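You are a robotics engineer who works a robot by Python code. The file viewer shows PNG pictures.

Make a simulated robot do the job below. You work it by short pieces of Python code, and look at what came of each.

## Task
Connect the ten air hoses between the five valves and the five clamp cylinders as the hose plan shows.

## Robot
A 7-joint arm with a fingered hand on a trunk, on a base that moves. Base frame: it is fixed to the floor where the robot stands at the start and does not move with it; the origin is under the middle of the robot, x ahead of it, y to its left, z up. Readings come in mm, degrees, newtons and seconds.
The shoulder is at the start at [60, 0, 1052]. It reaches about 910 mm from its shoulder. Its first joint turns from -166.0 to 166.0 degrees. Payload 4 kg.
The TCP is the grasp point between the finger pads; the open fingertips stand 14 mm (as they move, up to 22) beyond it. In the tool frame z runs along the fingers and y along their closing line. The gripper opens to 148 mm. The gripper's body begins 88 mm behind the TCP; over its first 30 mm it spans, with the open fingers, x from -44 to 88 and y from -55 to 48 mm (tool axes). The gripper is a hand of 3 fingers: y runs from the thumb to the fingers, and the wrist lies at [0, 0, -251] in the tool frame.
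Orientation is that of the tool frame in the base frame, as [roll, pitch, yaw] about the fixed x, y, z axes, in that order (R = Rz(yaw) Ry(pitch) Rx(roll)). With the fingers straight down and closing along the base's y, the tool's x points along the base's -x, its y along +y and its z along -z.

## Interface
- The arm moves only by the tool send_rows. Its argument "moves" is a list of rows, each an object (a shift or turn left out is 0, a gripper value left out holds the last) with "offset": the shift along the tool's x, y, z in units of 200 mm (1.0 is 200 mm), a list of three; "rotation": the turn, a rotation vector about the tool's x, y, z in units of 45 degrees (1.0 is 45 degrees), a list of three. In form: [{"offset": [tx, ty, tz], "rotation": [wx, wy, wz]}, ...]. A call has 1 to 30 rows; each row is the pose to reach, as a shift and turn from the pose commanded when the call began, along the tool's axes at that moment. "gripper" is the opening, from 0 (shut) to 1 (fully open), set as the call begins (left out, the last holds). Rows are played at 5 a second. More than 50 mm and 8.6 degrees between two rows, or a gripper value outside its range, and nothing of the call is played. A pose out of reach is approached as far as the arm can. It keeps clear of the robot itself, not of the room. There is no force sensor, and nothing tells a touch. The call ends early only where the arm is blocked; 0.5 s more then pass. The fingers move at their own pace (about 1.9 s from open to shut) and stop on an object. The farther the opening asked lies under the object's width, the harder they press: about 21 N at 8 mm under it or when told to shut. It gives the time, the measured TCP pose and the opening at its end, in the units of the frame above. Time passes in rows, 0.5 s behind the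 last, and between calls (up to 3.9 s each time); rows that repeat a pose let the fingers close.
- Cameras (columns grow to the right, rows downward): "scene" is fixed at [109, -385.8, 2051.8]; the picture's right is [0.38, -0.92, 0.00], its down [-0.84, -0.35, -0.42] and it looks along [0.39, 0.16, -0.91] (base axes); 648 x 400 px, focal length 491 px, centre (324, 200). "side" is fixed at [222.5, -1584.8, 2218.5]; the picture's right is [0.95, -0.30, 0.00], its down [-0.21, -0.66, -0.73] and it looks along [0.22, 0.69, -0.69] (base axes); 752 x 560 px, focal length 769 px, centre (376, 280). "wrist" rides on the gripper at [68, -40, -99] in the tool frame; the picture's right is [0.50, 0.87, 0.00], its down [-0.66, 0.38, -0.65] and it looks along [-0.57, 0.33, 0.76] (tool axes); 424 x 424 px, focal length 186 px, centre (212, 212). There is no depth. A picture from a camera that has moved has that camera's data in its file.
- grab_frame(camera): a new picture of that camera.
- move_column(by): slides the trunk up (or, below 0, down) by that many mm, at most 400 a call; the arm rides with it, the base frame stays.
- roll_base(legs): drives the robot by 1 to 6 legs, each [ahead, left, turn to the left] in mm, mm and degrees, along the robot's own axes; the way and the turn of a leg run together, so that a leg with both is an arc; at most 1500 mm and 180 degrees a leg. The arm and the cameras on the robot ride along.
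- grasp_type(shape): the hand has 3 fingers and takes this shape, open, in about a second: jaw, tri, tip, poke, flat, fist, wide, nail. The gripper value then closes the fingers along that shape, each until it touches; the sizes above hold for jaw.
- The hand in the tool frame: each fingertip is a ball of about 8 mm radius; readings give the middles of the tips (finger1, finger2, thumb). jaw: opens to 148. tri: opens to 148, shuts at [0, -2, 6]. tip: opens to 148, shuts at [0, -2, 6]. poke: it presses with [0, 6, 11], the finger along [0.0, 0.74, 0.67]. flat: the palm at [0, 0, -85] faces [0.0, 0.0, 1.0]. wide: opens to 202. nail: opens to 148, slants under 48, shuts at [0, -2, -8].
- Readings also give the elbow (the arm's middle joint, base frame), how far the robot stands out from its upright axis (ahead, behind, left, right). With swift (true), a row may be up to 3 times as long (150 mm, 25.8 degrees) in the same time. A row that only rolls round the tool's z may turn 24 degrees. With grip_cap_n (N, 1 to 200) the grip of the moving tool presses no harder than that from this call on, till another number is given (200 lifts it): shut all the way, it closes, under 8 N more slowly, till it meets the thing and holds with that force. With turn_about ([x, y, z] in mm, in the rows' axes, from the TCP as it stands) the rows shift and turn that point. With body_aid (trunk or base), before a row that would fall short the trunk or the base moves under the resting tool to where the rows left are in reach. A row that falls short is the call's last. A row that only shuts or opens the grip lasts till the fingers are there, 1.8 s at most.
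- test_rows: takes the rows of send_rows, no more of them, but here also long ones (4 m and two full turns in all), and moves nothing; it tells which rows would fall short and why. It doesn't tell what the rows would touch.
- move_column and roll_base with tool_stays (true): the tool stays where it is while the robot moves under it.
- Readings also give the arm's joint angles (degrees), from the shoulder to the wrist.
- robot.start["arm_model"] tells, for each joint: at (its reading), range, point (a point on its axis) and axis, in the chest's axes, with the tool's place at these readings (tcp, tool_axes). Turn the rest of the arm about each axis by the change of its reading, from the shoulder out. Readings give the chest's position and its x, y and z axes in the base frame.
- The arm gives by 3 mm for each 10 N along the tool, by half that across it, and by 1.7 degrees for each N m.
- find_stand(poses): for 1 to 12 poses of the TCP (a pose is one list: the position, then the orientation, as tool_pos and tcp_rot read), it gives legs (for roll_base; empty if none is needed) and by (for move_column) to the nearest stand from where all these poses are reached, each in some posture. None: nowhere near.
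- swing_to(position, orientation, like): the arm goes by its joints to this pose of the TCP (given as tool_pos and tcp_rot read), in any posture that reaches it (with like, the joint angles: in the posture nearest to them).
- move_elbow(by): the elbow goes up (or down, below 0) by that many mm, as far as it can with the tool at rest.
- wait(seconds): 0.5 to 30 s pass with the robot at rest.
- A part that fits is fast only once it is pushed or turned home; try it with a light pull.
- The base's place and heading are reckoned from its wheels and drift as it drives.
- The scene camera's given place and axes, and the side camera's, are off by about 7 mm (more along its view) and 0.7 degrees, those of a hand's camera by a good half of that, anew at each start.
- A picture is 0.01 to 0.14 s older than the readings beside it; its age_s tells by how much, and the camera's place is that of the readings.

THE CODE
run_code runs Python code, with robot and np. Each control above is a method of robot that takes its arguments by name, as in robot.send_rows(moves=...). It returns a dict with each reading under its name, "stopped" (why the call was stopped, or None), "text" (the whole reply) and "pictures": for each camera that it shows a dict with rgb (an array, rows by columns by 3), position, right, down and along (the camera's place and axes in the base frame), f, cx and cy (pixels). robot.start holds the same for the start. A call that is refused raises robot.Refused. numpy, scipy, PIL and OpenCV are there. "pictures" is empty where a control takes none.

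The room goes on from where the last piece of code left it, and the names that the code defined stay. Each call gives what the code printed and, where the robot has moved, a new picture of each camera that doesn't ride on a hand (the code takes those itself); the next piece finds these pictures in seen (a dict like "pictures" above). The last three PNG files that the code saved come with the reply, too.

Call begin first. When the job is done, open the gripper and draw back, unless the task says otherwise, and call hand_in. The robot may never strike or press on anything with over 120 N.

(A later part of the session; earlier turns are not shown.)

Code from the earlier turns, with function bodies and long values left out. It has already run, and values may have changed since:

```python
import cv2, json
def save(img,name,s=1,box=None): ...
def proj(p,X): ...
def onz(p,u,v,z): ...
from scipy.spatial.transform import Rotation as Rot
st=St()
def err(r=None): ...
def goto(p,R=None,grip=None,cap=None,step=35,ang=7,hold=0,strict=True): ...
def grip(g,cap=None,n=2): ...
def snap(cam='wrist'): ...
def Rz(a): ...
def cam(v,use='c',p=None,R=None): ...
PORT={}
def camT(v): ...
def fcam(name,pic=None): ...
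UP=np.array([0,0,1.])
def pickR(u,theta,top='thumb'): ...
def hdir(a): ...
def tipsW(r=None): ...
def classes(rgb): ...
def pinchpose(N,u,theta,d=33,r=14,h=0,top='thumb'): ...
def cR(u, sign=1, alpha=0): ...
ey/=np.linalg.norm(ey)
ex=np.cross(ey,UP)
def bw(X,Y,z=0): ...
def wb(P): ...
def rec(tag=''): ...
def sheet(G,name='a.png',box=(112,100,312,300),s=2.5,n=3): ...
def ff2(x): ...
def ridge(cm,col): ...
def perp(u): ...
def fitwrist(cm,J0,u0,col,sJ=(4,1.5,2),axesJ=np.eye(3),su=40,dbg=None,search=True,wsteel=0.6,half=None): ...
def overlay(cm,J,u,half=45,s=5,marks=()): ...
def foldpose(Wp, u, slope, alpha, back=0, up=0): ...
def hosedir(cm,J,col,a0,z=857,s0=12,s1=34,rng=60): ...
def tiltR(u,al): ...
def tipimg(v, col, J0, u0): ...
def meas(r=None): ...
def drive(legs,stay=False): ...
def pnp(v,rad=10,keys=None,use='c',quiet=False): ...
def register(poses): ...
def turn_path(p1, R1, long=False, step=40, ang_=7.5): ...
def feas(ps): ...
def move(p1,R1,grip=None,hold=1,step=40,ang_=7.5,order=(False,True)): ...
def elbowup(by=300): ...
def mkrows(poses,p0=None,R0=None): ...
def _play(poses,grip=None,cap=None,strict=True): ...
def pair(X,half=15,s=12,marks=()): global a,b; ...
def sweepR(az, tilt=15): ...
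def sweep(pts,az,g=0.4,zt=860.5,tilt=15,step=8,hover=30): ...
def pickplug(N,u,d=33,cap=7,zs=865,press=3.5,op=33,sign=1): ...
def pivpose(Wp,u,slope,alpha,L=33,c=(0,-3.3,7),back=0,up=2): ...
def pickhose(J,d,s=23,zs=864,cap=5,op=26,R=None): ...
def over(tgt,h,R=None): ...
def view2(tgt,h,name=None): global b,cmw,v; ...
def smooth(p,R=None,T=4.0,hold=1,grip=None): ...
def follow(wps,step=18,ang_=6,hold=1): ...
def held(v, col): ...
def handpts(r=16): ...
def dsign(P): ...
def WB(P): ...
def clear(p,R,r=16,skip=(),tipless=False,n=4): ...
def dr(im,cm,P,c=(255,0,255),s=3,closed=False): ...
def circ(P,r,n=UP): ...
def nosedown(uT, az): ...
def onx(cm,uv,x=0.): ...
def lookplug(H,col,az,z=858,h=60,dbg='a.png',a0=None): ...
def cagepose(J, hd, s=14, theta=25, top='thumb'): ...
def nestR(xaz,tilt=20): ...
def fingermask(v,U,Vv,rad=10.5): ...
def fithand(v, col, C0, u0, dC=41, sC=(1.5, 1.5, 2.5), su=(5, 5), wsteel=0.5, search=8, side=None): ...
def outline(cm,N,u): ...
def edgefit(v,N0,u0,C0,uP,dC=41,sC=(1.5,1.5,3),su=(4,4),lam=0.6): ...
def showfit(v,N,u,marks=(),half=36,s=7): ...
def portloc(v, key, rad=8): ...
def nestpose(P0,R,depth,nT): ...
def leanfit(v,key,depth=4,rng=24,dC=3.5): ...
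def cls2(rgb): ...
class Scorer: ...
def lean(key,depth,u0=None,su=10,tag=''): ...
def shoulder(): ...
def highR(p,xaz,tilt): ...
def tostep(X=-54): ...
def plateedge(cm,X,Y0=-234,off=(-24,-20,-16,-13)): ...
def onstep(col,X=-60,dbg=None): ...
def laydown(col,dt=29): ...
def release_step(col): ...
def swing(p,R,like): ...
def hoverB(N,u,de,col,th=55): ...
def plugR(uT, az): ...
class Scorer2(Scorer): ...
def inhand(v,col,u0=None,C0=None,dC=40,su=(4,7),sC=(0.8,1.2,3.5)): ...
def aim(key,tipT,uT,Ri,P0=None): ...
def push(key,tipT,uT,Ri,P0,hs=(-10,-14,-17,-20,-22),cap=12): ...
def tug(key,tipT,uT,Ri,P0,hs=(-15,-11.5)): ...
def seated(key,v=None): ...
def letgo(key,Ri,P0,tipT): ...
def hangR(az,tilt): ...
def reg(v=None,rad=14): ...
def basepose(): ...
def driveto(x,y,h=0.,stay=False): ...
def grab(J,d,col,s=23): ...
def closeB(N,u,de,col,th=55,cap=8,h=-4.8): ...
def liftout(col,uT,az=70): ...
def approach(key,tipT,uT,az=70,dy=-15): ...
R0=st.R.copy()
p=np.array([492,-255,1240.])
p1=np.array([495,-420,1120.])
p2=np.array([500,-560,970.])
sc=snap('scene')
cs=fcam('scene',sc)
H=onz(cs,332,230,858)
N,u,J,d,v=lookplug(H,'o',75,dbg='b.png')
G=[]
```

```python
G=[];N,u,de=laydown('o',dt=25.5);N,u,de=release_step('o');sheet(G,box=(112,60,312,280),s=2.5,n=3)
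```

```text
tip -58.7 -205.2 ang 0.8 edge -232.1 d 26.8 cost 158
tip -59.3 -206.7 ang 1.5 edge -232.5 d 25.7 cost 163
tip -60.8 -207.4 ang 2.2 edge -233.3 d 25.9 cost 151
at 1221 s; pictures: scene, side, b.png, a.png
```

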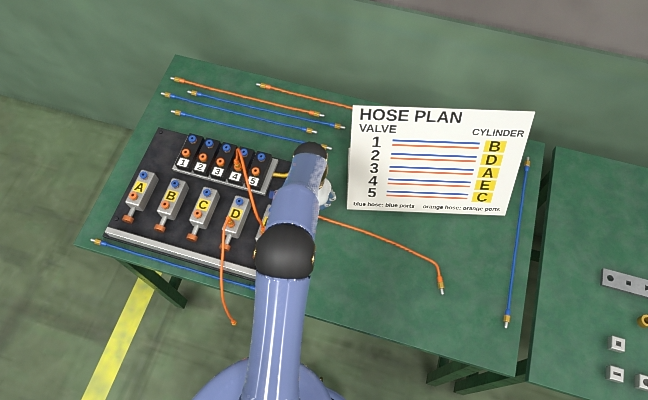

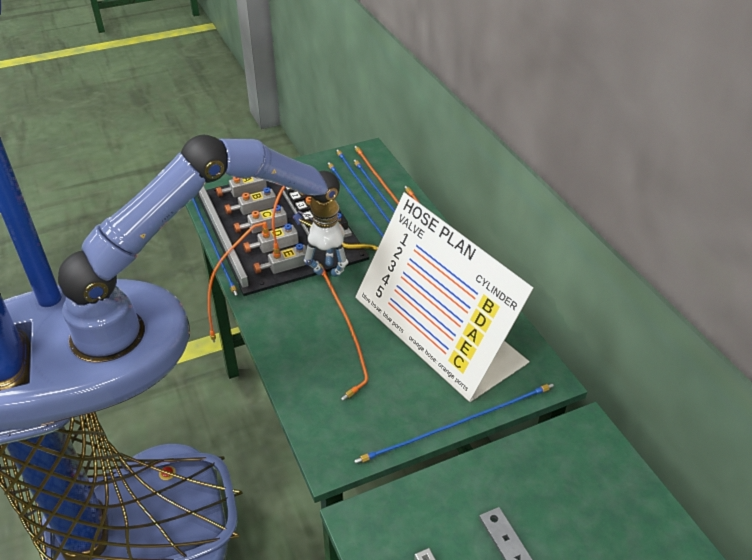

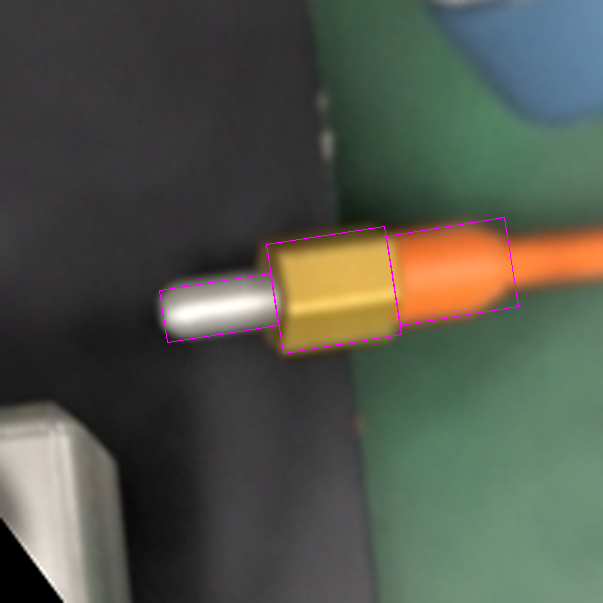

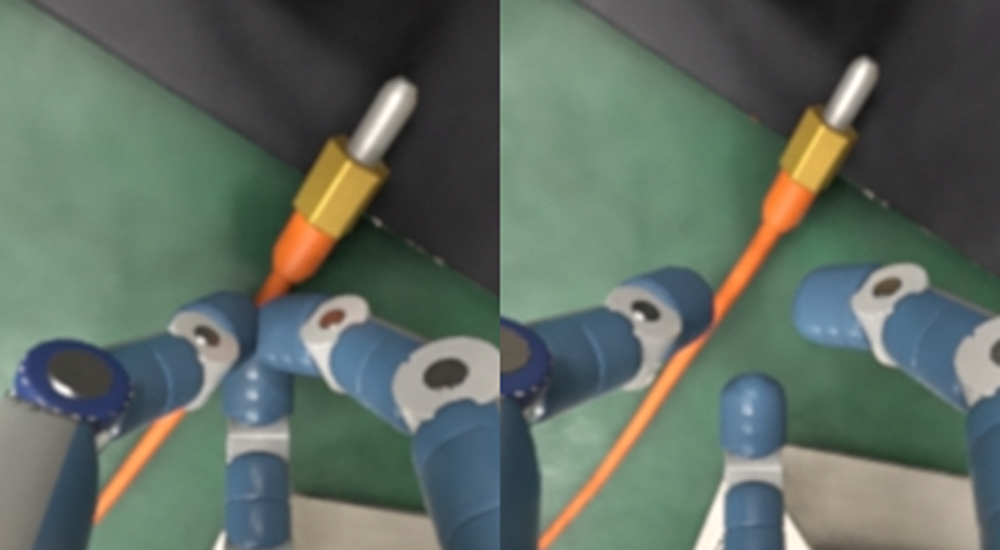

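```python
def recenter(n=4,d=1.2):
    E=[];ER=[];p0=st.p.copy()
    for i in range(n):
        goto(p0+UP*(6+3*(i%2))+hdir(90*i)*3,st.R,hold=1);e,er=err();E.append(e);ER.append(er)
    e=np.mean(E,0);er=np.mean(ER,0);st.p=st.p+e;st.R=Rot.from_rotvec(np.radians(er)).as_matrix()@st.R;print('recenter',e,er.round(2).tolist());return e
def closeB(N,u,de,col,th=55,op=6.5,h=-4.0):
    t,Rg=pinchpose(N,u,th,d=de+10.5,r=11.3,h=h,top='thumb')
    goto(t+UP*7,Rg,step=5,hold=0);goto(t,Rg,step=2.5,hold=2);rec('down')
    grip(op/148,cap=21,n=6);rec('shut');print(WB(tipsW()).round(1).tolist())
    goto(st.p+UP*8-u*2,Rg,step=2,hold=0);goto(st.p+UP*40,Rg,step=8,hold=2);rec('up')
    return Rg.T@u
G=[];goto(st.p+UP*40,st.R,step=20);e=recenter();N=N+e*[1,1,0];N2,u2=hoverB(N,u,de,'o')
if np.linalg.norm(N2-N)<5:
    G=[];uT=closeB(N2,u2,de,'o');robot.wait(seconds=5);rec('5s');sheet(G,box=(132,110,292,270),s=2.2,n=4)
    tipT,uT,im=inhand(G[-1],'o');save(im,'c.png')
```

```text
recenter [-1.2  2.5  1.2] [0.21, -0.08, 0.2]
clear (12.6, 'plate')
plug shift [-3.   2.4  0.1  0.4 -0.2] score 40 e [ 0.3 -0.8  0.8] pnp False
down gap 22.5 tips [[17.0, 9.8, 5.8], [-17.0, 10.4, 5.9], [0.7, -19.6, 5.6]] e [0.1 0.5 1. ] tipz [861.7 861.3 886. ]
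shut gap 11.2 tips [[10.1, 6.9, 5.1], [-10.2, 3.6, 4.9], [0.1, -12.2, 5.1]] e [ 0.2 -0.1  1.2] tipz [864.7 867.6 880.4]
[[-52.6, -239.7, 864.7], [-72.9, -238.7, 867.6], [-62.9, -229.1, 880.4]]
up gap 11.5 tips [[11.3, 8.3, 5.3], [-9.2, 4.9, 5.2], [0.0, -9.7, 3.8]] e [-0.9 -1.4  0.8] tipz [911.  913.9 926.7]
5s gap 11.5 tips [[11.3, 8.3, 5.3], [-9.2, 4.9, 5.2], [0.0, -9.7, 3.8]] e [-0.9 -1.4  0.8] tipz [911.  913.9 926.7]
inhand tip [  2.9 -14.   34.4] u [0.05, -0.5, 0.86] x [-0.2  0.2 -6.   2.9 -2.1] score 44
at 1242 s; pictures: scene, side, b.png, a.png, c.png
```

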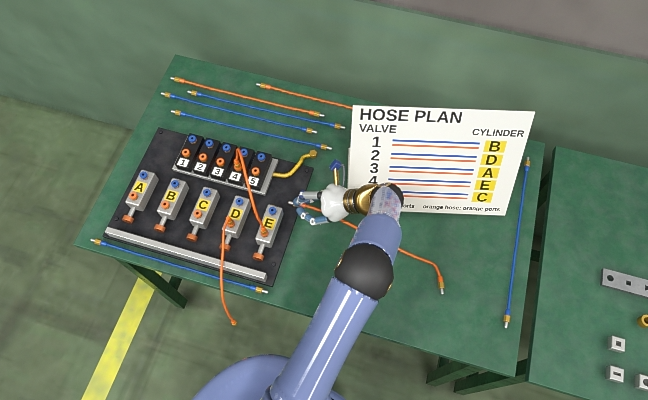

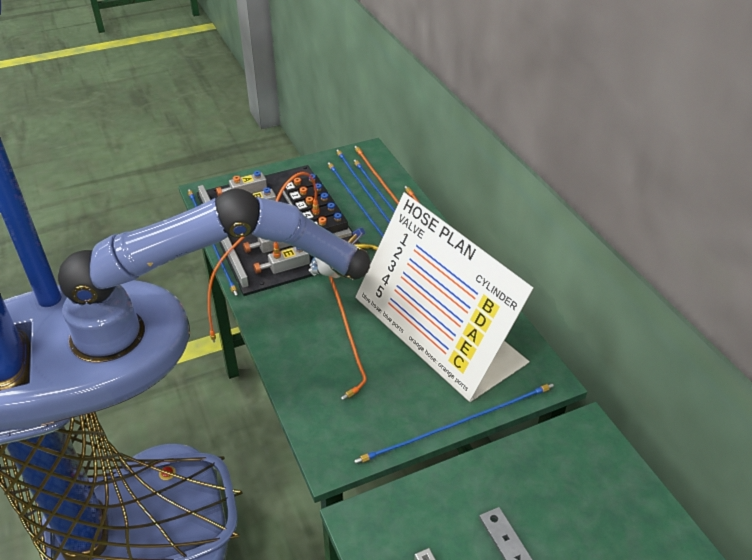

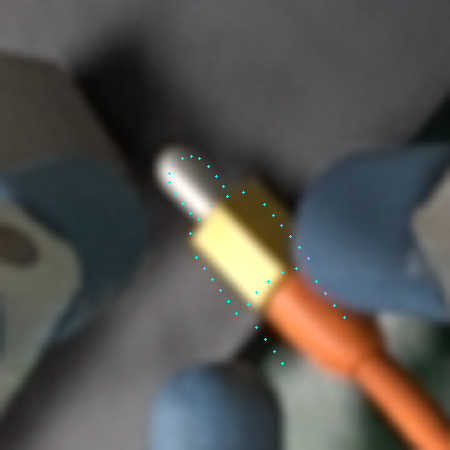

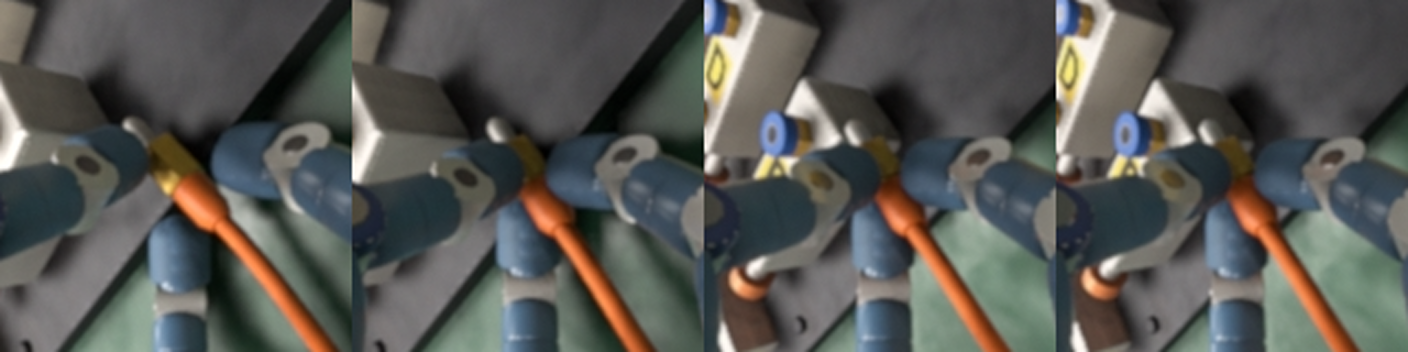

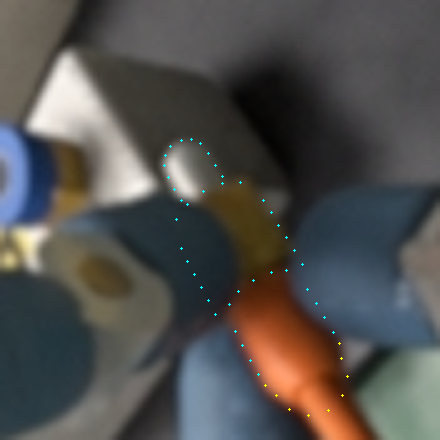

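```python
def liftout(col,uT,key,az=35):
    Rh=pickR(hdir(35),65);X,Y,_=wb(PORT[key])
    follow([(np.array([525,-200,1020.]),pickR(hdir(80),55)),(np.array([510,-320,1220.]),Rh)],step=20,hold=0)
    smooth(np.array([510,-340,1375.]),Rh,T=2.0,hold=0);rec('high')
    b,_=basepose();tgt=bw(-415,Y-10,1075);dx=tgt[0]-510;dy=tgt[1]+340
    drive([[float(min(dx,-300)),0,0],[float(dx-min(dx,-300)),float(dy),0]])
    Ri=plugR(uT,az);smooth(tgt,Ri,T=3.5,hold=1);rec('front');print(st.last['joint angles'])
    return inhand(G[-1],col,u0=uT,su=(6,7))
def approach(key,tipT,uT,az=35,reach=560):
    col=key[1];Ri=plugR(uT,az);pi=PORT[key]+UP*30-Ri@tipT;wr=pi-Ri[:,2]*251;b,_=basepose()
    bx=min(wr[0]-60-np.sqrt(reach**2-(wr[1]-b[1])**2),PORT[key][0]-(st.p[0]-b[0])+20);dx=bx-b[0]
    print(clear(pi,Ri,12,n=3),clear(pi-UP*45,Ri,12,n=3),'dx',dx)
    driveto(bx,b[1]+dx*0.116)
    smooth(pi,Ri,T=2.0,hold=2);rec('over');print(st.last['joint angles'])
    t2,u2,im2=inhand(G[-1],col,u0=uT,su=(4,4));return t2,u2,im2
G=[];tipT,uT,im=liftout('o',uT,'Co');ims=[im]
if st.last['finger_gap']>7.5:
    t2,u2,im2=approach('Co',tipT,uT);ims.append(im2)
save(np.hstack(ims),'a.png');save(G[-1]['rgb'],'b.png',2)
```

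```text
high gap 11.4 tips [[11.0, 9.0, 5.4], [-8.1, 6.4, 4.2], [0.2, -11.5, 5.7]] e [-0.3 -0.4  0.9] tipz [1365.4 1368.3 1383.9]
base [-379.1, 96.3, -0.5]
front gap 11.7 tips [[11.0, 9.0, 5.4], [-7.4, 5.6, 3.7], [0.2, -11.5, 5.7]] e [ 0.1  1.  -0.4] tipz [1073.9 1074.6 1063.9]
[-2.8, 48.0, 2.1, 59.3, -13.9, 100.5, 150.6]
inhand tip [  2.5 -11.   38. ] u [0.04, -0.4, 0.92] x [-0.7 -1.  -3.7 -0.8  6.7] score 50
[('pCo', 50.2), ('pCb', 62.8), ('cylC', 64.4)] [('pCo', 5.5), ('cylC', 19.4), ('pCb', 24.9)] dx 271.6775675348078
base [-108.0, 126.3, 0.3]
over gap 10.9 tips [[11.0, 9.0, 5.4], [-7.8, 6.2, 5.1], [0.2, -11.5, 5.7]] e [ 0.5 -0.7  1.2] tipz [985.  984.9 977. ]
[-1.8, 47.1, 1.9, 75.2, -11.4, 79.6, 153.2]
inhand tip [  2.9 -10.6  37.3] u [0.05, -0.39, 0.92] x [-0.3 -0.8 -4.5  0.4  0.2] score 35
at 1269 s; pictures: scene, side, a.png, b.png
```

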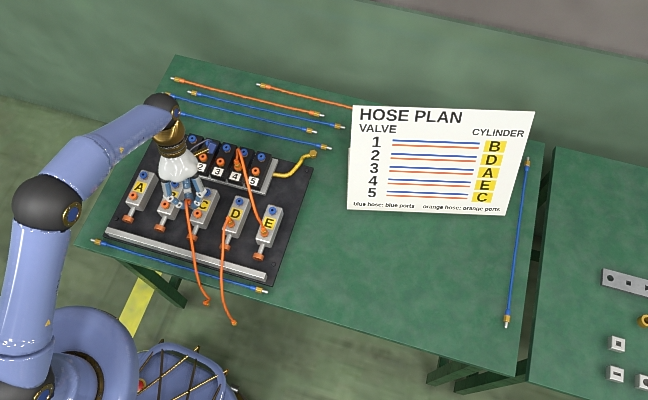

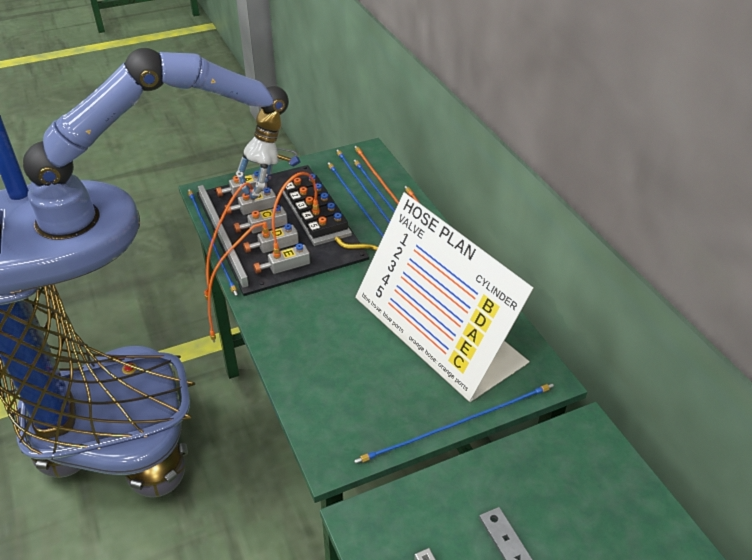

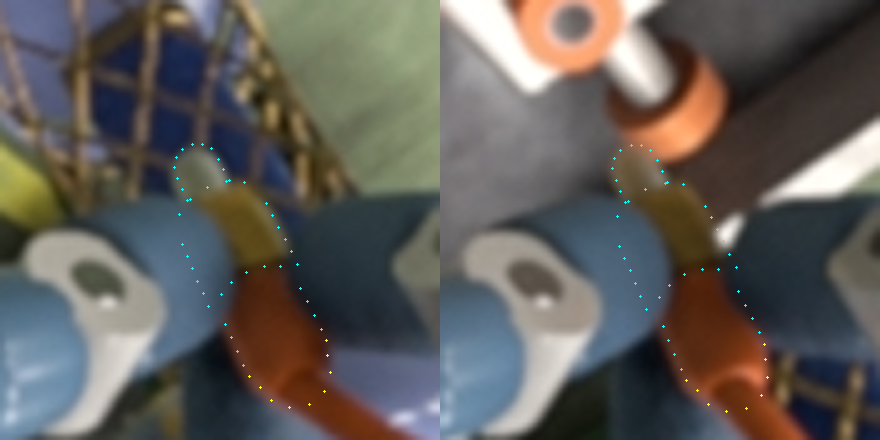

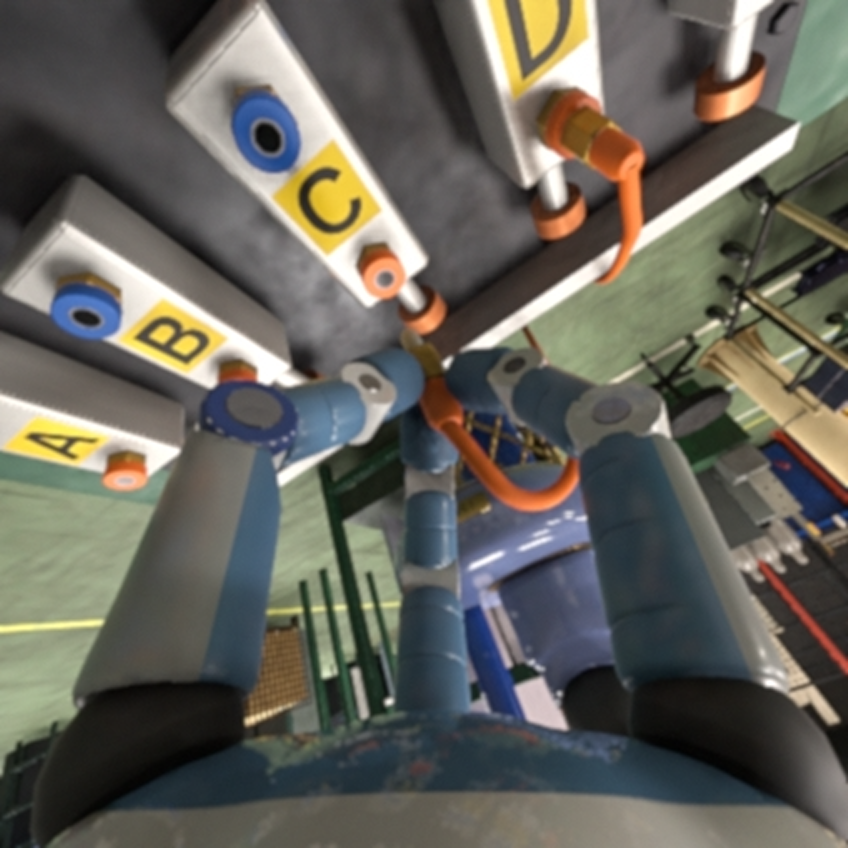

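```python
tipT=(tipT+t2)/2;uT=(uT+u2)/np.linalg.norm(uT+u2);Ri=plugR(uT,35)
P0,ims=aim('Co',tipT,uT,Ri);save(np.hstack(ims),'a.png',1.3)
```

```text
+3 gap 10.8 tips [[11.0, 9.0, 5.4], [-7.8, 6.2, 5.1], [0.2, -11.5, 5.7]] e [ 0.3  0.1 -1.4] tipz [954.8 954.7 946.8]
port [ 3.5 -1.7 -0.4] 3
-2 gap 10.8 tips [[11.0, 9.0, 5.4], [-7.8, 6.2, 5.1], [0.2, -11.5, 5.7]] e [ 0.5 -1.1  0.3] tipz [951.3 951.2 943.5]
-6 gap 10.8 tips [[11.0, 9.0, 5.4], [-7.8, 6.2, 5.1], [0.2, -11.5, 5.7]] e [-0.7 -0.3  0.9] tipz [947.9 947.9 940. ]
at 1276 s; pictures: scene, side, a.png
```

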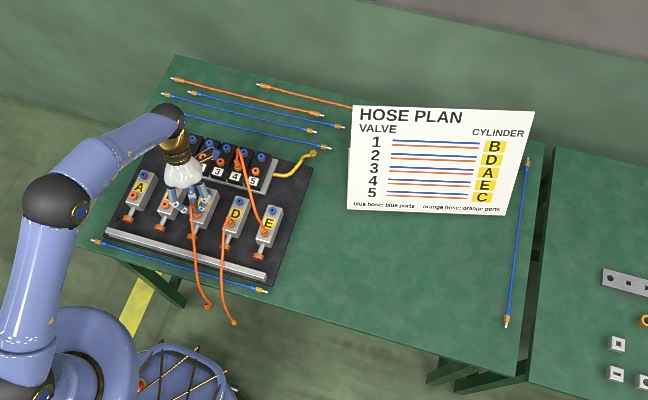

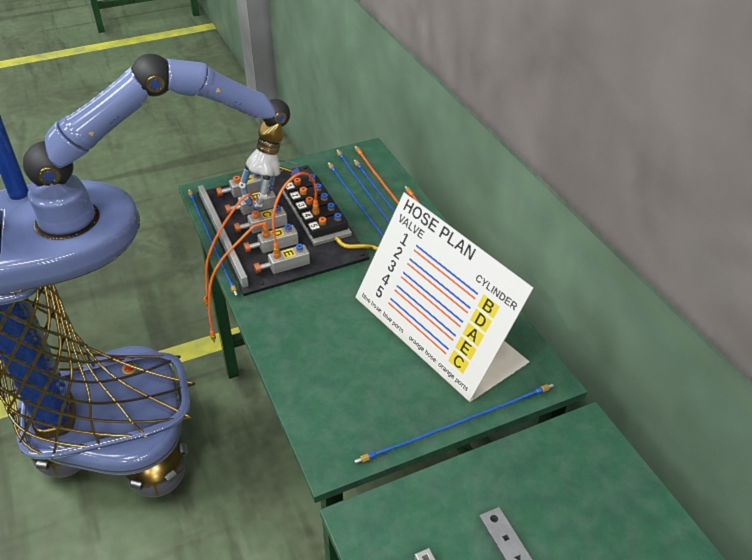

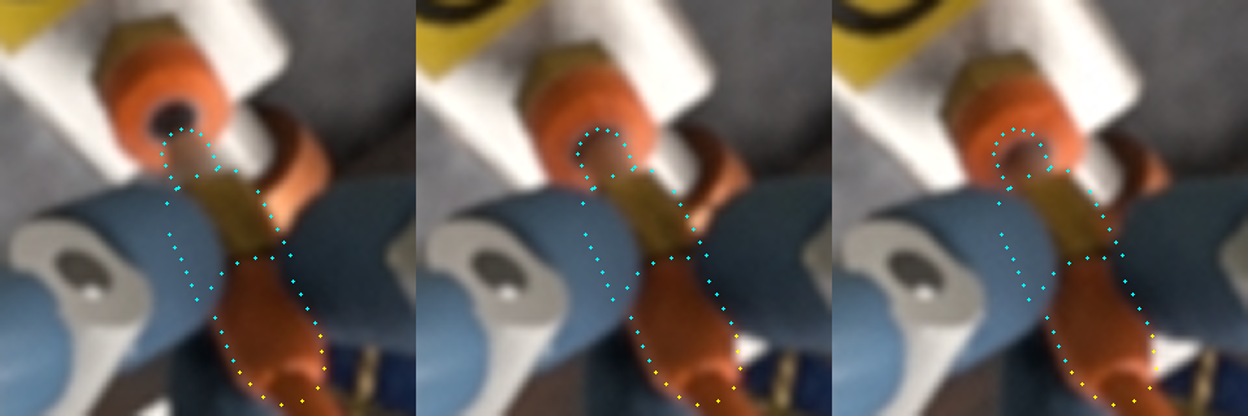

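```python
def push(key,tipT,uT,Ri,P0,hs=(-10,-14,-17,-20,-22)):
    ims=[];D=[]
    for h in hs:
        goto(P0+UP*h-Ri@tipT,Ri,step=1.5,hold=1);G.append(snap());ims.append(Scorer2(G[-1],key[1]).show(tipT,uT,half=40,k=3));e=err()[0][2];D.append((h,round(e,1),round(-h-e,1)))
        if e>8: print('high force');break
    print('cmd,lag,depth',D,'gap',st.last['finger_gap']);return ims,D
def finish(key,tipT,uT,Ri,P0):
    ims,D=push(key,tipT,uT,Ri,P0);ok=False
    if D[-1][2]>14 and D[-1][1]>3.5:
        ims2=tug(key,tipT,uT,Ri,P0,hs=(-15,-11.5));ims.append(ims2[-1])
        if err()[0][2]<-1.8: ims.append(letgo(key,Ri,P0,tipT));ok=True
    save(np.hstack([cv2.resize(i,(220,220)) for i in ims]),'a.png',1.0);print('LATCHED' if ok else 'CHECK');return ok
finish('Co',tipT,uT,Ri,P0)
```

```text
cmd,lag,depth [(-10, np.float64(0.3), np.float64(9.7)), (-14, np.float64(4.0), np.float64(10.0)), (-17, np.float64(3.8), np.float64(13.2)), (-20, np.float64(5.1), np.float64(14.9)), (-22, np.float64(4.7), np.float64(17.3))] gap 11.8
-15 gap 11.4 tips [[10.7, 8.7, 5.2], [-8.9, 5.7, 3.9], [-0.4, -10.4, 3.6]] e [ 0.1  0.  -1.3] tipz [936.8 937.6 931.2]
-11.5 gap 11.2 tips [[11.2, 7.8, 5.3], [-8.7, 6.1, 4.5], [-0.8, -10.9, 5.8]] e [ 0.1 -1.  -5.1] tipz [936.  936.9 928.7]
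seated depth 13.3 score 39 0
LATCHED
at 1289 s; pictures: scene, side, a.png
```

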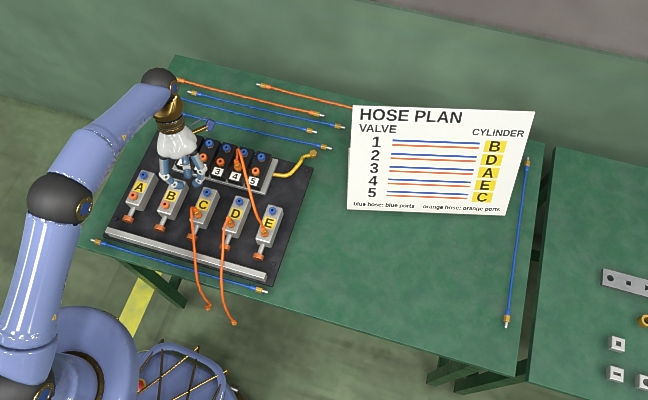

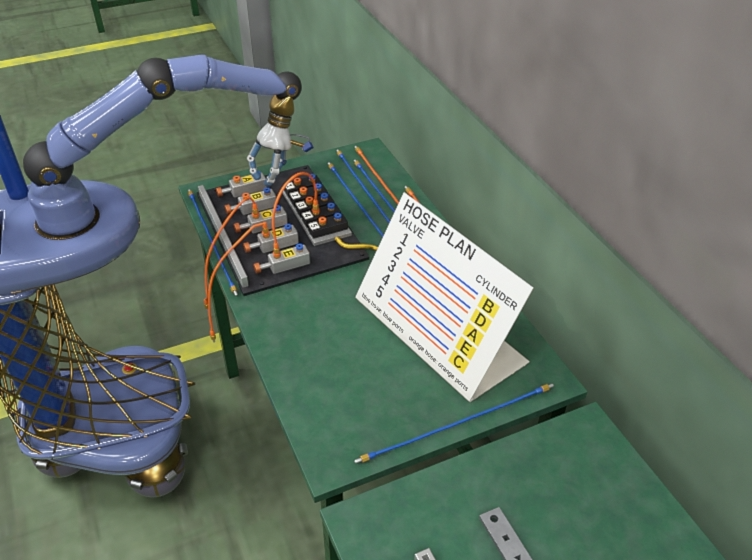

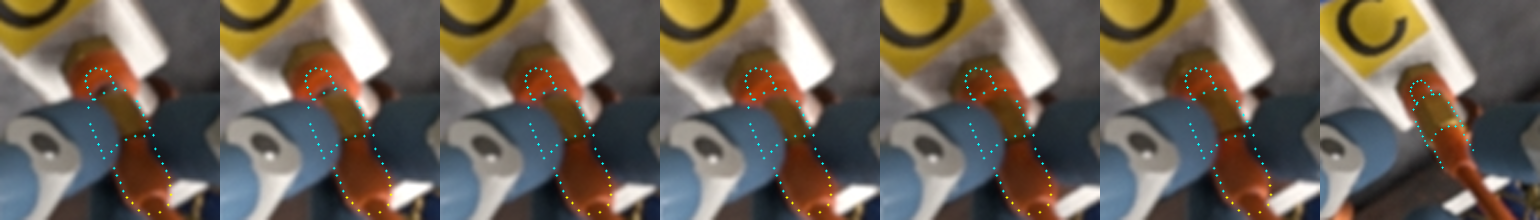

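```python
def finish(key,tipT,uT,Ri,P0):
    ims,D=push(key,tipT,uT,Ri,P0);ok=False
    if D[-1][2]>14 and D[-1][1]>3.5:
        h=-min(D[-1][2],17.5)+3.5;ims2=tug(key,tipT,uT,Ri,P0,hs=(h-3,h));ims.append(ims2[-1])
        if err()[0][2]<-1.5: ims.append(letgo(key,Ri,P0,tipT));ok=True
    save(np.hstack([cv2.resize(i,(220,220)) for i in ims]),'a.png',1.0);print('LATCHED' if ok else 'CHECK');return ok
def toright(y=-400,x=-50):
    move(np.array([st.p[0]-30,st.p[1],1190.]),cR(hdir(30),1),hold=0);b,_=basepose()
    drive([[float(min(0,-130-b[0])),float(y-b[1]),0]]);driveto(x,y)
reg();toright()
move(np.array([480,-600,1080.]),cR(hdir(150),1));recenter()
N,u,J,d,v=lookplug(np.array([484,-699,858.]),'b',160,dbg='b.png');print(st.last['joint angles'],wb(N))
K=classes(v['rgb'])['b'];K2=cls2(v['rgb'])['b'];save(np.hstack([v['rgb'],np.dstack([K*255]*3).astype(np.uint8),np.dstack([K2*255]*3).astype(np.uint8)]),'a.png',1.1)
```

```text
reg: too few ports
base [-126.9, -395.9, 0.3]
base [-48.1, -398.7, 0.3]
recenter [ 0.9 -0.2  0.5] [0.18, -0.25, 0.01]
N [ 462.4 -696.8  858. ] u -172.2 cost 158 hose -172.3 0.92
[47.0, 60.0, 33.0, 66.9, -32.4, 61.9, -82.2] [-201.1 -802.1  858. ]
at 1306 s; pictures: scene, side, b.png, a.png
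```

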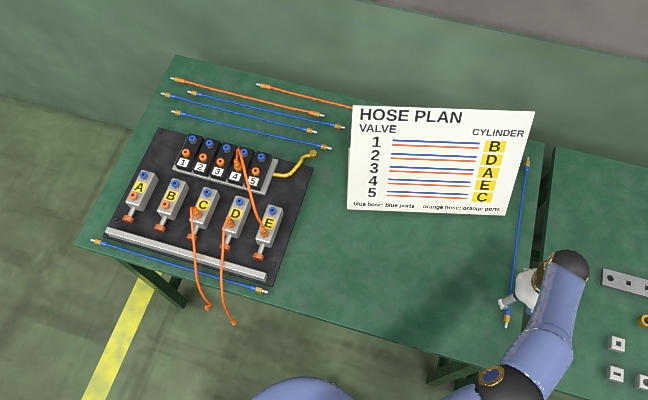

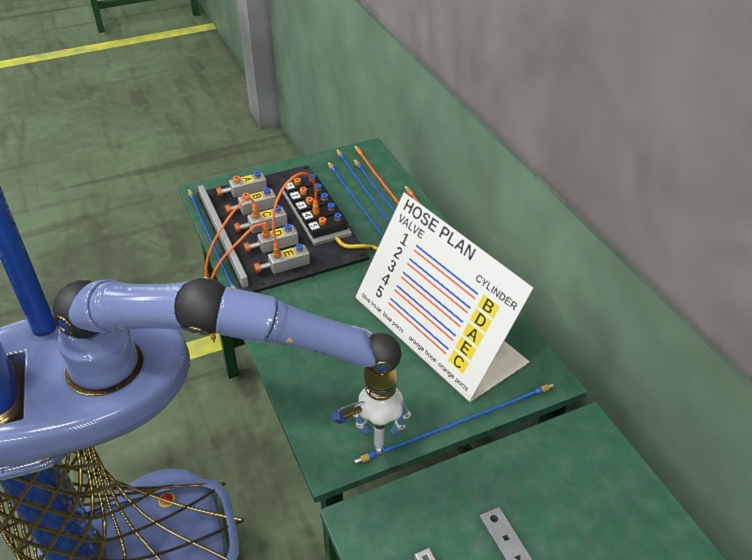

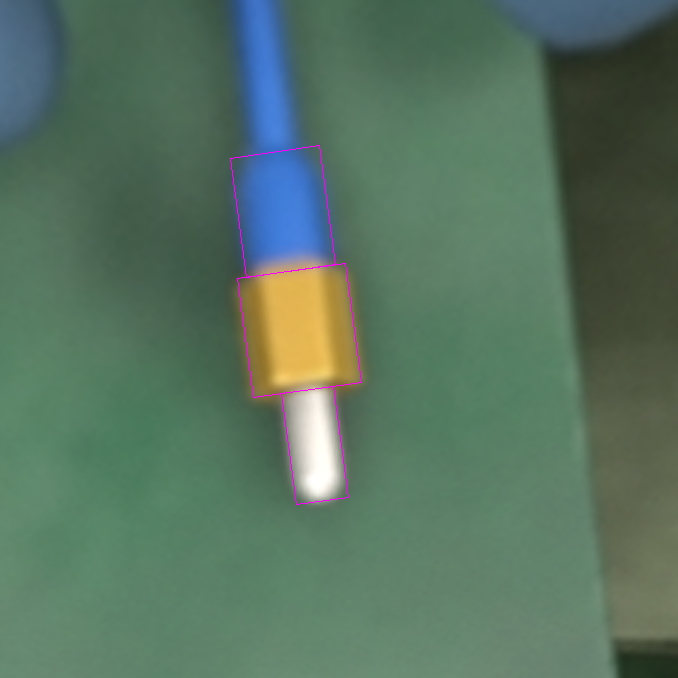

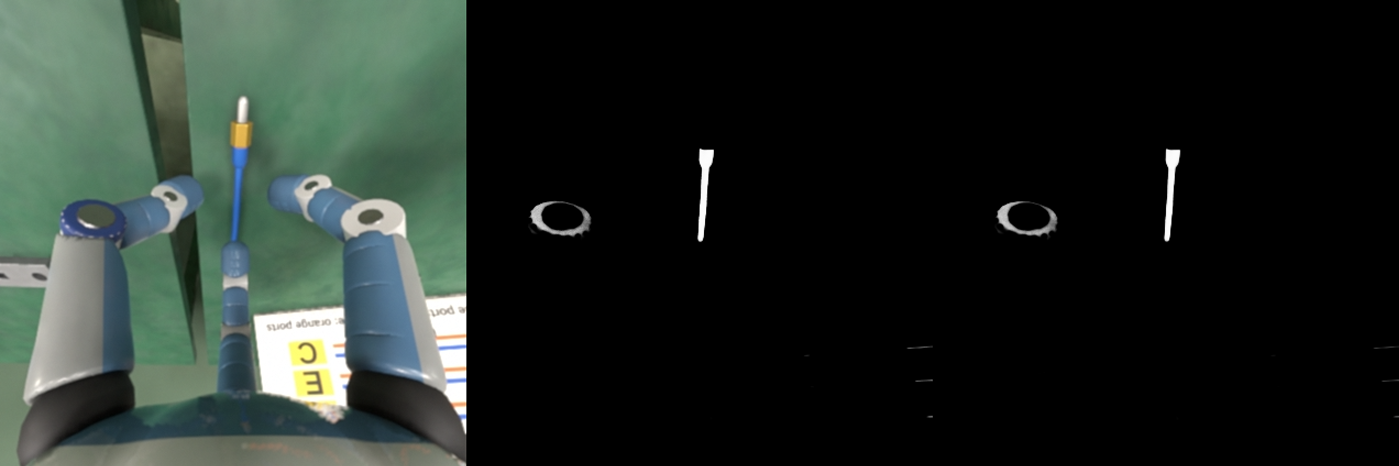

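```python
def grab(J,d,col,s=23,zs=863.3):
    pickhose(J,d,s=s,zs=zs);goto(st.p+UP*18,st.R,step=6,hold=0);goto(st.p+UP*(935-st.p[2]),st.R,step=12,hold=2);rec('up');v=G[-1];h=held(v,col)
    K=classes(v['rgb'])[col];uv=proj(camT(v),np.array([[x,-3,7.] for x in(-6,-3,0,3,6)]));c=float(np.mean([K[int(b_)-3:int(b_)+4,int(a_)-5:int(a_)+6].max() for a_,b_ in uv]))
    print('held',round(h,2),'centre',round(c,2));return h>0.5
G=[];ok=grab(J,d,'b');sheet(G,box=(112,80,312,280),s=3,n=3)
```

```text
down gap 26.4 tips [[18.0, 11.4, 6.1], [-16.8, 10.3, 6.7], [0.0, -21.1, 6.3]] e [-0.1  0.8  1.9] tipz [859.1 858.4 859. ]
shut gap 0.0 tips [[9.8, 6.3, 7.0], [-7.6, 6.1, 6.9], [0.5, -10.2, 6.7]] e [-0.4 -0.6  4.8] tipz [861.1 861.1 861.5]
up gap 0.0 tips [[9.1, 6.1, 7.1], [-7.6, 6.1, 6.9], [0.5, -10.2, 6.7]] e [0.1 0.7 1.1] tipz [929.  929.1 929.5]
held 0.98 centre 0.53
at 1314 s; pictures: scene, side, a.png
```

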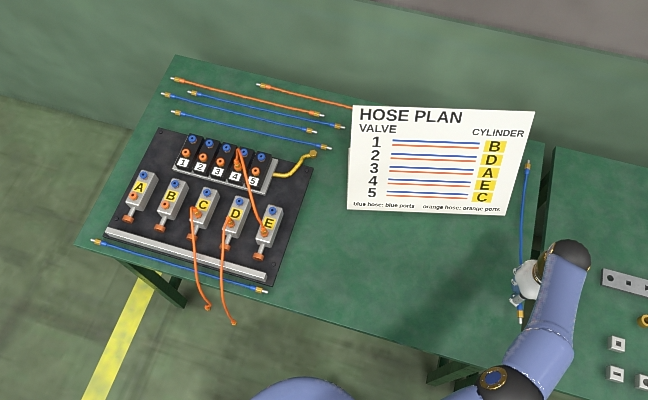

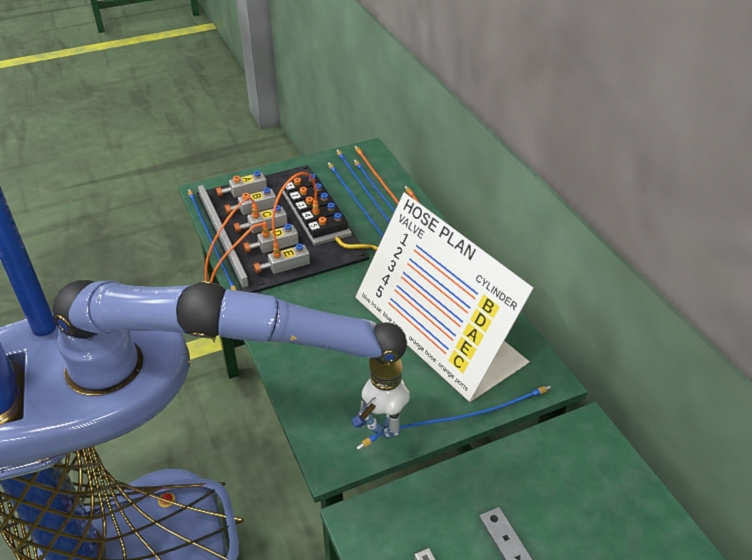

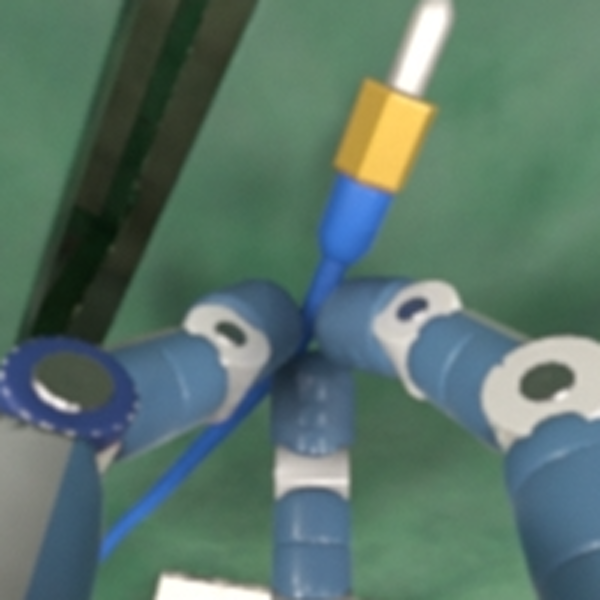

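```python
G=[];Ru=cR(ey,1)
follow([(np.array([400,-695,1010.]),cR(hdir(186),1)),(np.array([385,-600,1010.]),cR(hdir(168),1)),(np.array([420,-420,970.]),cR(hdir(135),1))],step=16,hold=1);rec('a')
if held(G[-1],'b')>0.5:
    follow([(bw(-100,-330,940),cR(hdir(110),1)),(bw(-58,-275,935),Ru)],step=16,hold=2);rec('b')
sheet(G,box=(112,80,312,280),s=2.3,n=3)
```

```text
a gap 0.0 tips [[9.1, 6.1, 7.1], [-6.8, 6.7, 7.1], [0.5, -10.2, 6.7]] e [-1.6 -1.  -1. ] tipz [961.9 961.9 962.3]
b gap 0.0 tips [[9.1, 6.1, 7.1], [-6.8, 6.7, 7.1], [0.5, -10.2, 6.7]] e [ 2.  -1.6 -0.8] tipz [927.1 927.1 927.5]
at 1325 s; pictures: scene, side, a.png
```

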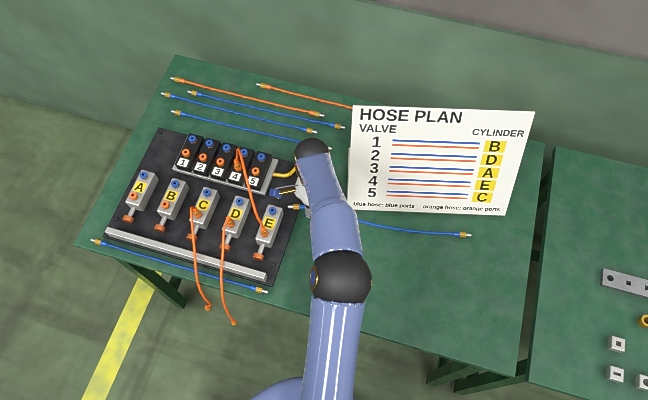

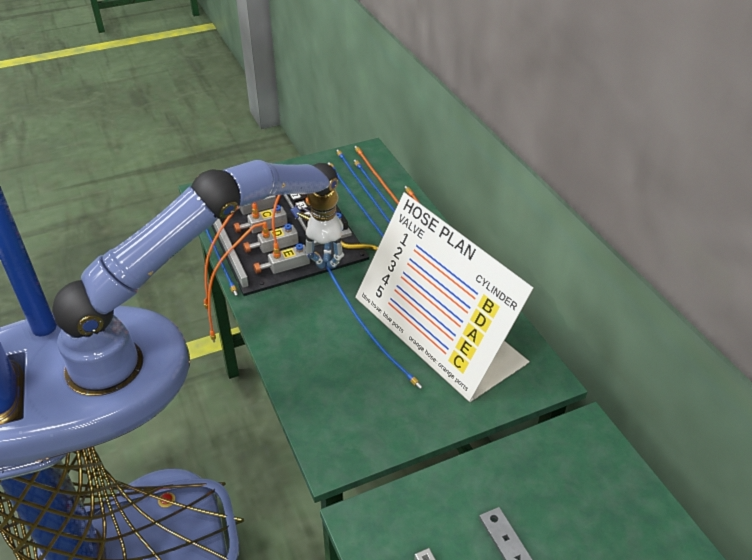

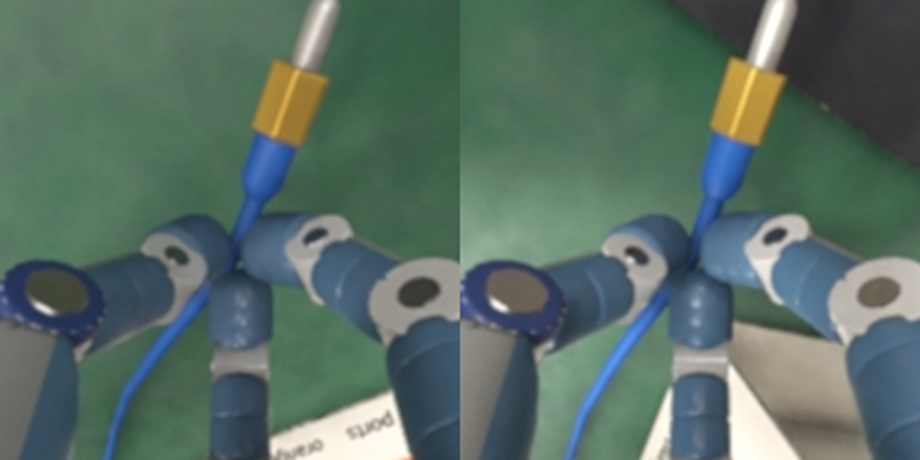

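```python
def laydown2(col,X=-85,dt=26.5,yaw=-8):
    R=cR(Rz(yaw)@ey,1);goto(bw(X,-277,900),R,step=12,hold=0);goto(bw(X,-279,876),R,step=5,hold=2)
    for i in range(3):
        N,u,de,v=onstep(col,X-4,dbg='b.png')
        if abs(de-dt)<0.9 or abs(de-dt)>20: break
        goto(st.p+ey*(dt-de),R,step=2,hold=2)
    G.append(v);return N,u,de
G=[];N,u,de=laydown2('b');N,u,de=release_step('b');sheet(G,box=(112,60,312,280),s=2.5,n=3)
```

```text
tip -94.0 -211.9 ang 6.1 edge -229.2 d 17.4 cost 220
tip -91.9 -203.3 ang 3.6 edge -228.8 d 25.5 cost 269
tip -92.1 -202.0 ang 3.6 edge -228.8 d 26.8 cost 254
tip -91.7 -201.7 ang 2.4 edge -229.3 d 27.5 cost 219
at 1333 s; pictures: scene, side, b.png, a.png
```

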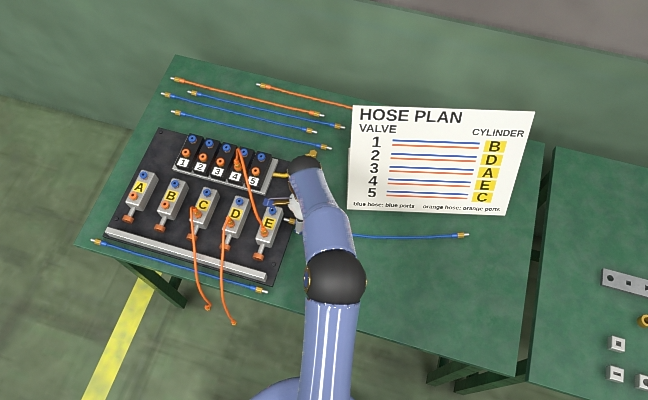

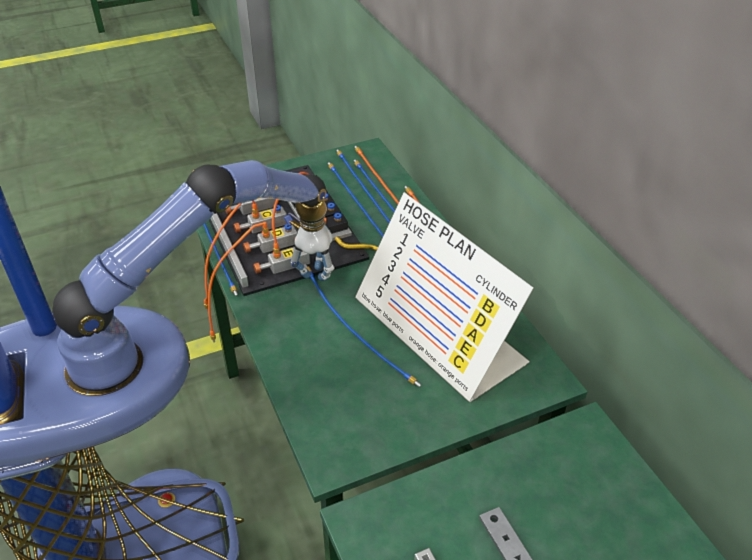

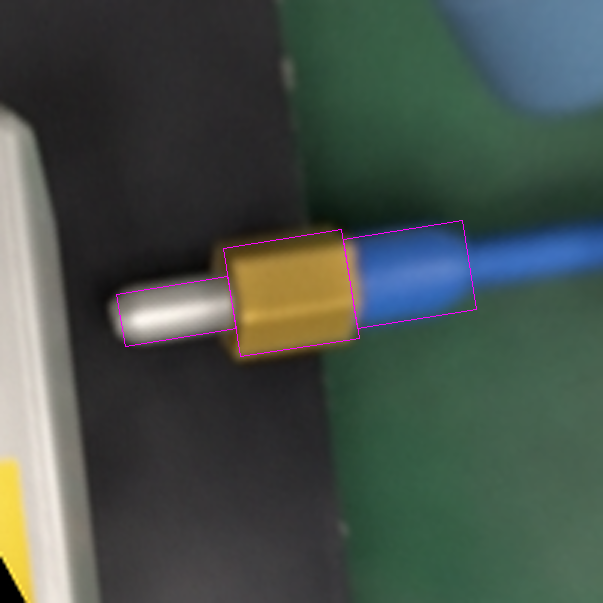

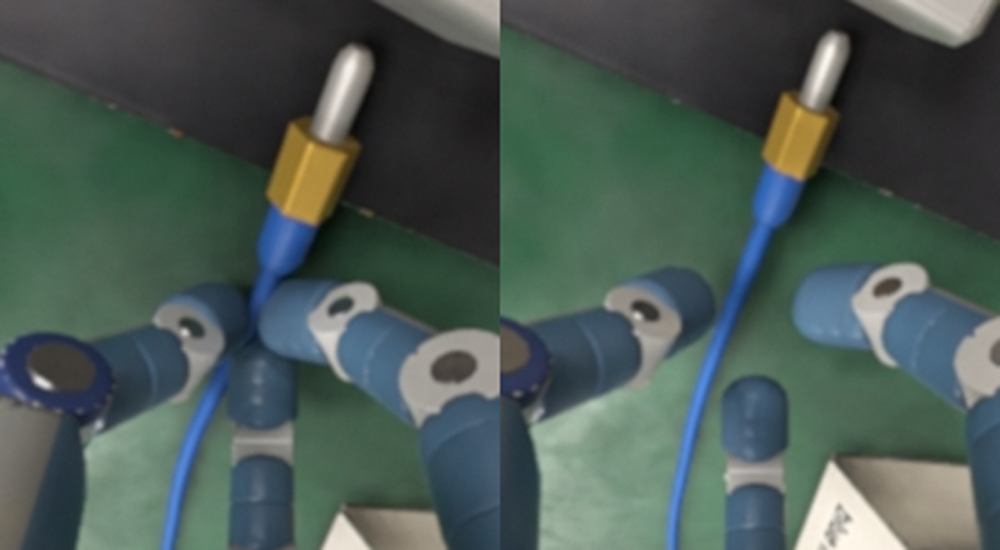

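```python
def shiftframe(dv):
    dv=np.asarray(dv,float);st.p=st.p+dv;st.Tt=st.Tt+dv
def pickB(N,u,de,col):
    global G
    dv=ey*(-234.5-(wb(N)[1]-de));shiftframe(dv);N=N+dv
    G=[];goto(st.p+UP*45,st.R,step=20);N2,u2=hoverB(N,u,de,col)
    if np.linalg.norm(N2-N)>5: print('CHECK');return None
    G=[];uT=closeB(N2,u2,de,col);sheet(G,box=(132,110,292,270),s=2.6,n=3)
    tipT,uT,im=inhand(G[-1],col);save(im,'c.png');return tipT,uT
tipT,uT=pickB(N,u,de,'b')
```

```text
clear (14.5, 'plate')
plug shift [-1.9  5.3  0.2  0.5 -0.4] score 44 e [-1.1 -1.8 -1.4] pnp False
CHECK
Traceback (most recent call last):
  File "code159", line 10, in <module>
    tipT,uT=pickB(N,u,de,'b')
    ^^^^^^^
TypeError: cannot unpack non-iterable NoneType object
at 1339 s; pictures: scene, side, b.png
```

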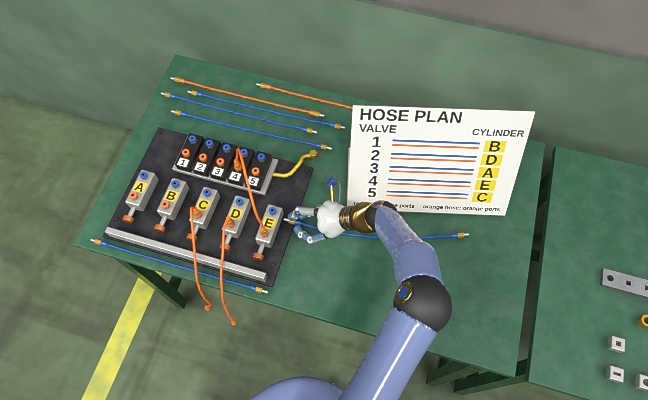

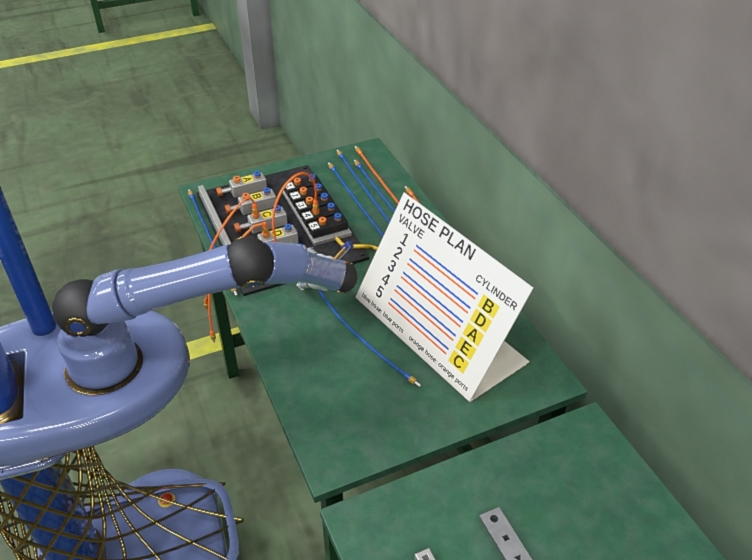

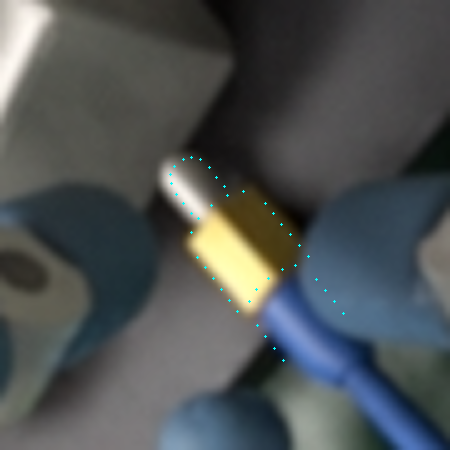

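```python
def pickB(N,u,de,col):
    global G
    dv=ey*(-234.5-(wb(N)[1]-de));shiftframe(dv);N=N+dv
    G=[];goto(st.p+UP*45,st.R,step=20);N2,u2=hoverB(N,u,de,col)
    if np.linalg.norm(N2-N)>7: print('CHECK');return None,None
    ez=err()[0][2]*0.6;N2=N2+ez*(-ex*0.62+ey*0.55)
    G=[];uT=closeB(N2,u2,de,col);sheet(G,box=(132,110,292,270),s=2.6,n=3)
    tipT,uT,im=inhand(G[-1],col);save(im,'c.png');return tipT,uT
S_=Scorer(G[-1],'b',cm=cam(G[-1]));N2,u2,x,s_=S_.fit(N+ey*-5.2-u*23,u,23,(2.5,2.5,0.3),(0.3,0.3));N2=N2-0.8*(-ex*0.62+ey*0.55);print(wb(N2))
G=[];uT=closeB(N2,u2,de,'b');sheet(G,box=(132,110,292,270),s=2.6,n=3)
tipT,uT,im=inhand(G[-1],'b');save(im,'c.png')
```

```text
[ -92.6 -201.9  868.4]
down gap 23.8 tips [[15.4, 7.5, 5.1], [-17.2, 9.5, 5.1], [0.5, -20.6, 6.6]] e [ 1.7 -2.   1.2] tipz [864.2 862.6 886.4]
shut gap 13.4 tips [[10.1, 3.9, 4.0], [-10.3, 5.6, 5.1], [-0.1, -12.8, 5.1]] e [ 1.4 -1.6  0.9] tipz [867.5 865.5 880.6]
[[-79.5, -241.8, 867.5], [-99.8, -242.9, 865.5], [-90.2, -231.9, 880.6]]
up gap 12.3 tips [[9.9, 4.7, 3.9], [-10.3, 5.6, 5.1], [0.1, -10.3, 5.7]] e [ 1.2 -1.4 -2.4] tipz [911.6 910.2 922.9]
inhand tip [  0.1 -13.3  36.3] u [0.04, -0.41, 0.91] x [-1.2 -1.2 -5.2  2.1  4. ] score 20
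at 1347 s; pictures: scene, side, a.png, c.png
```

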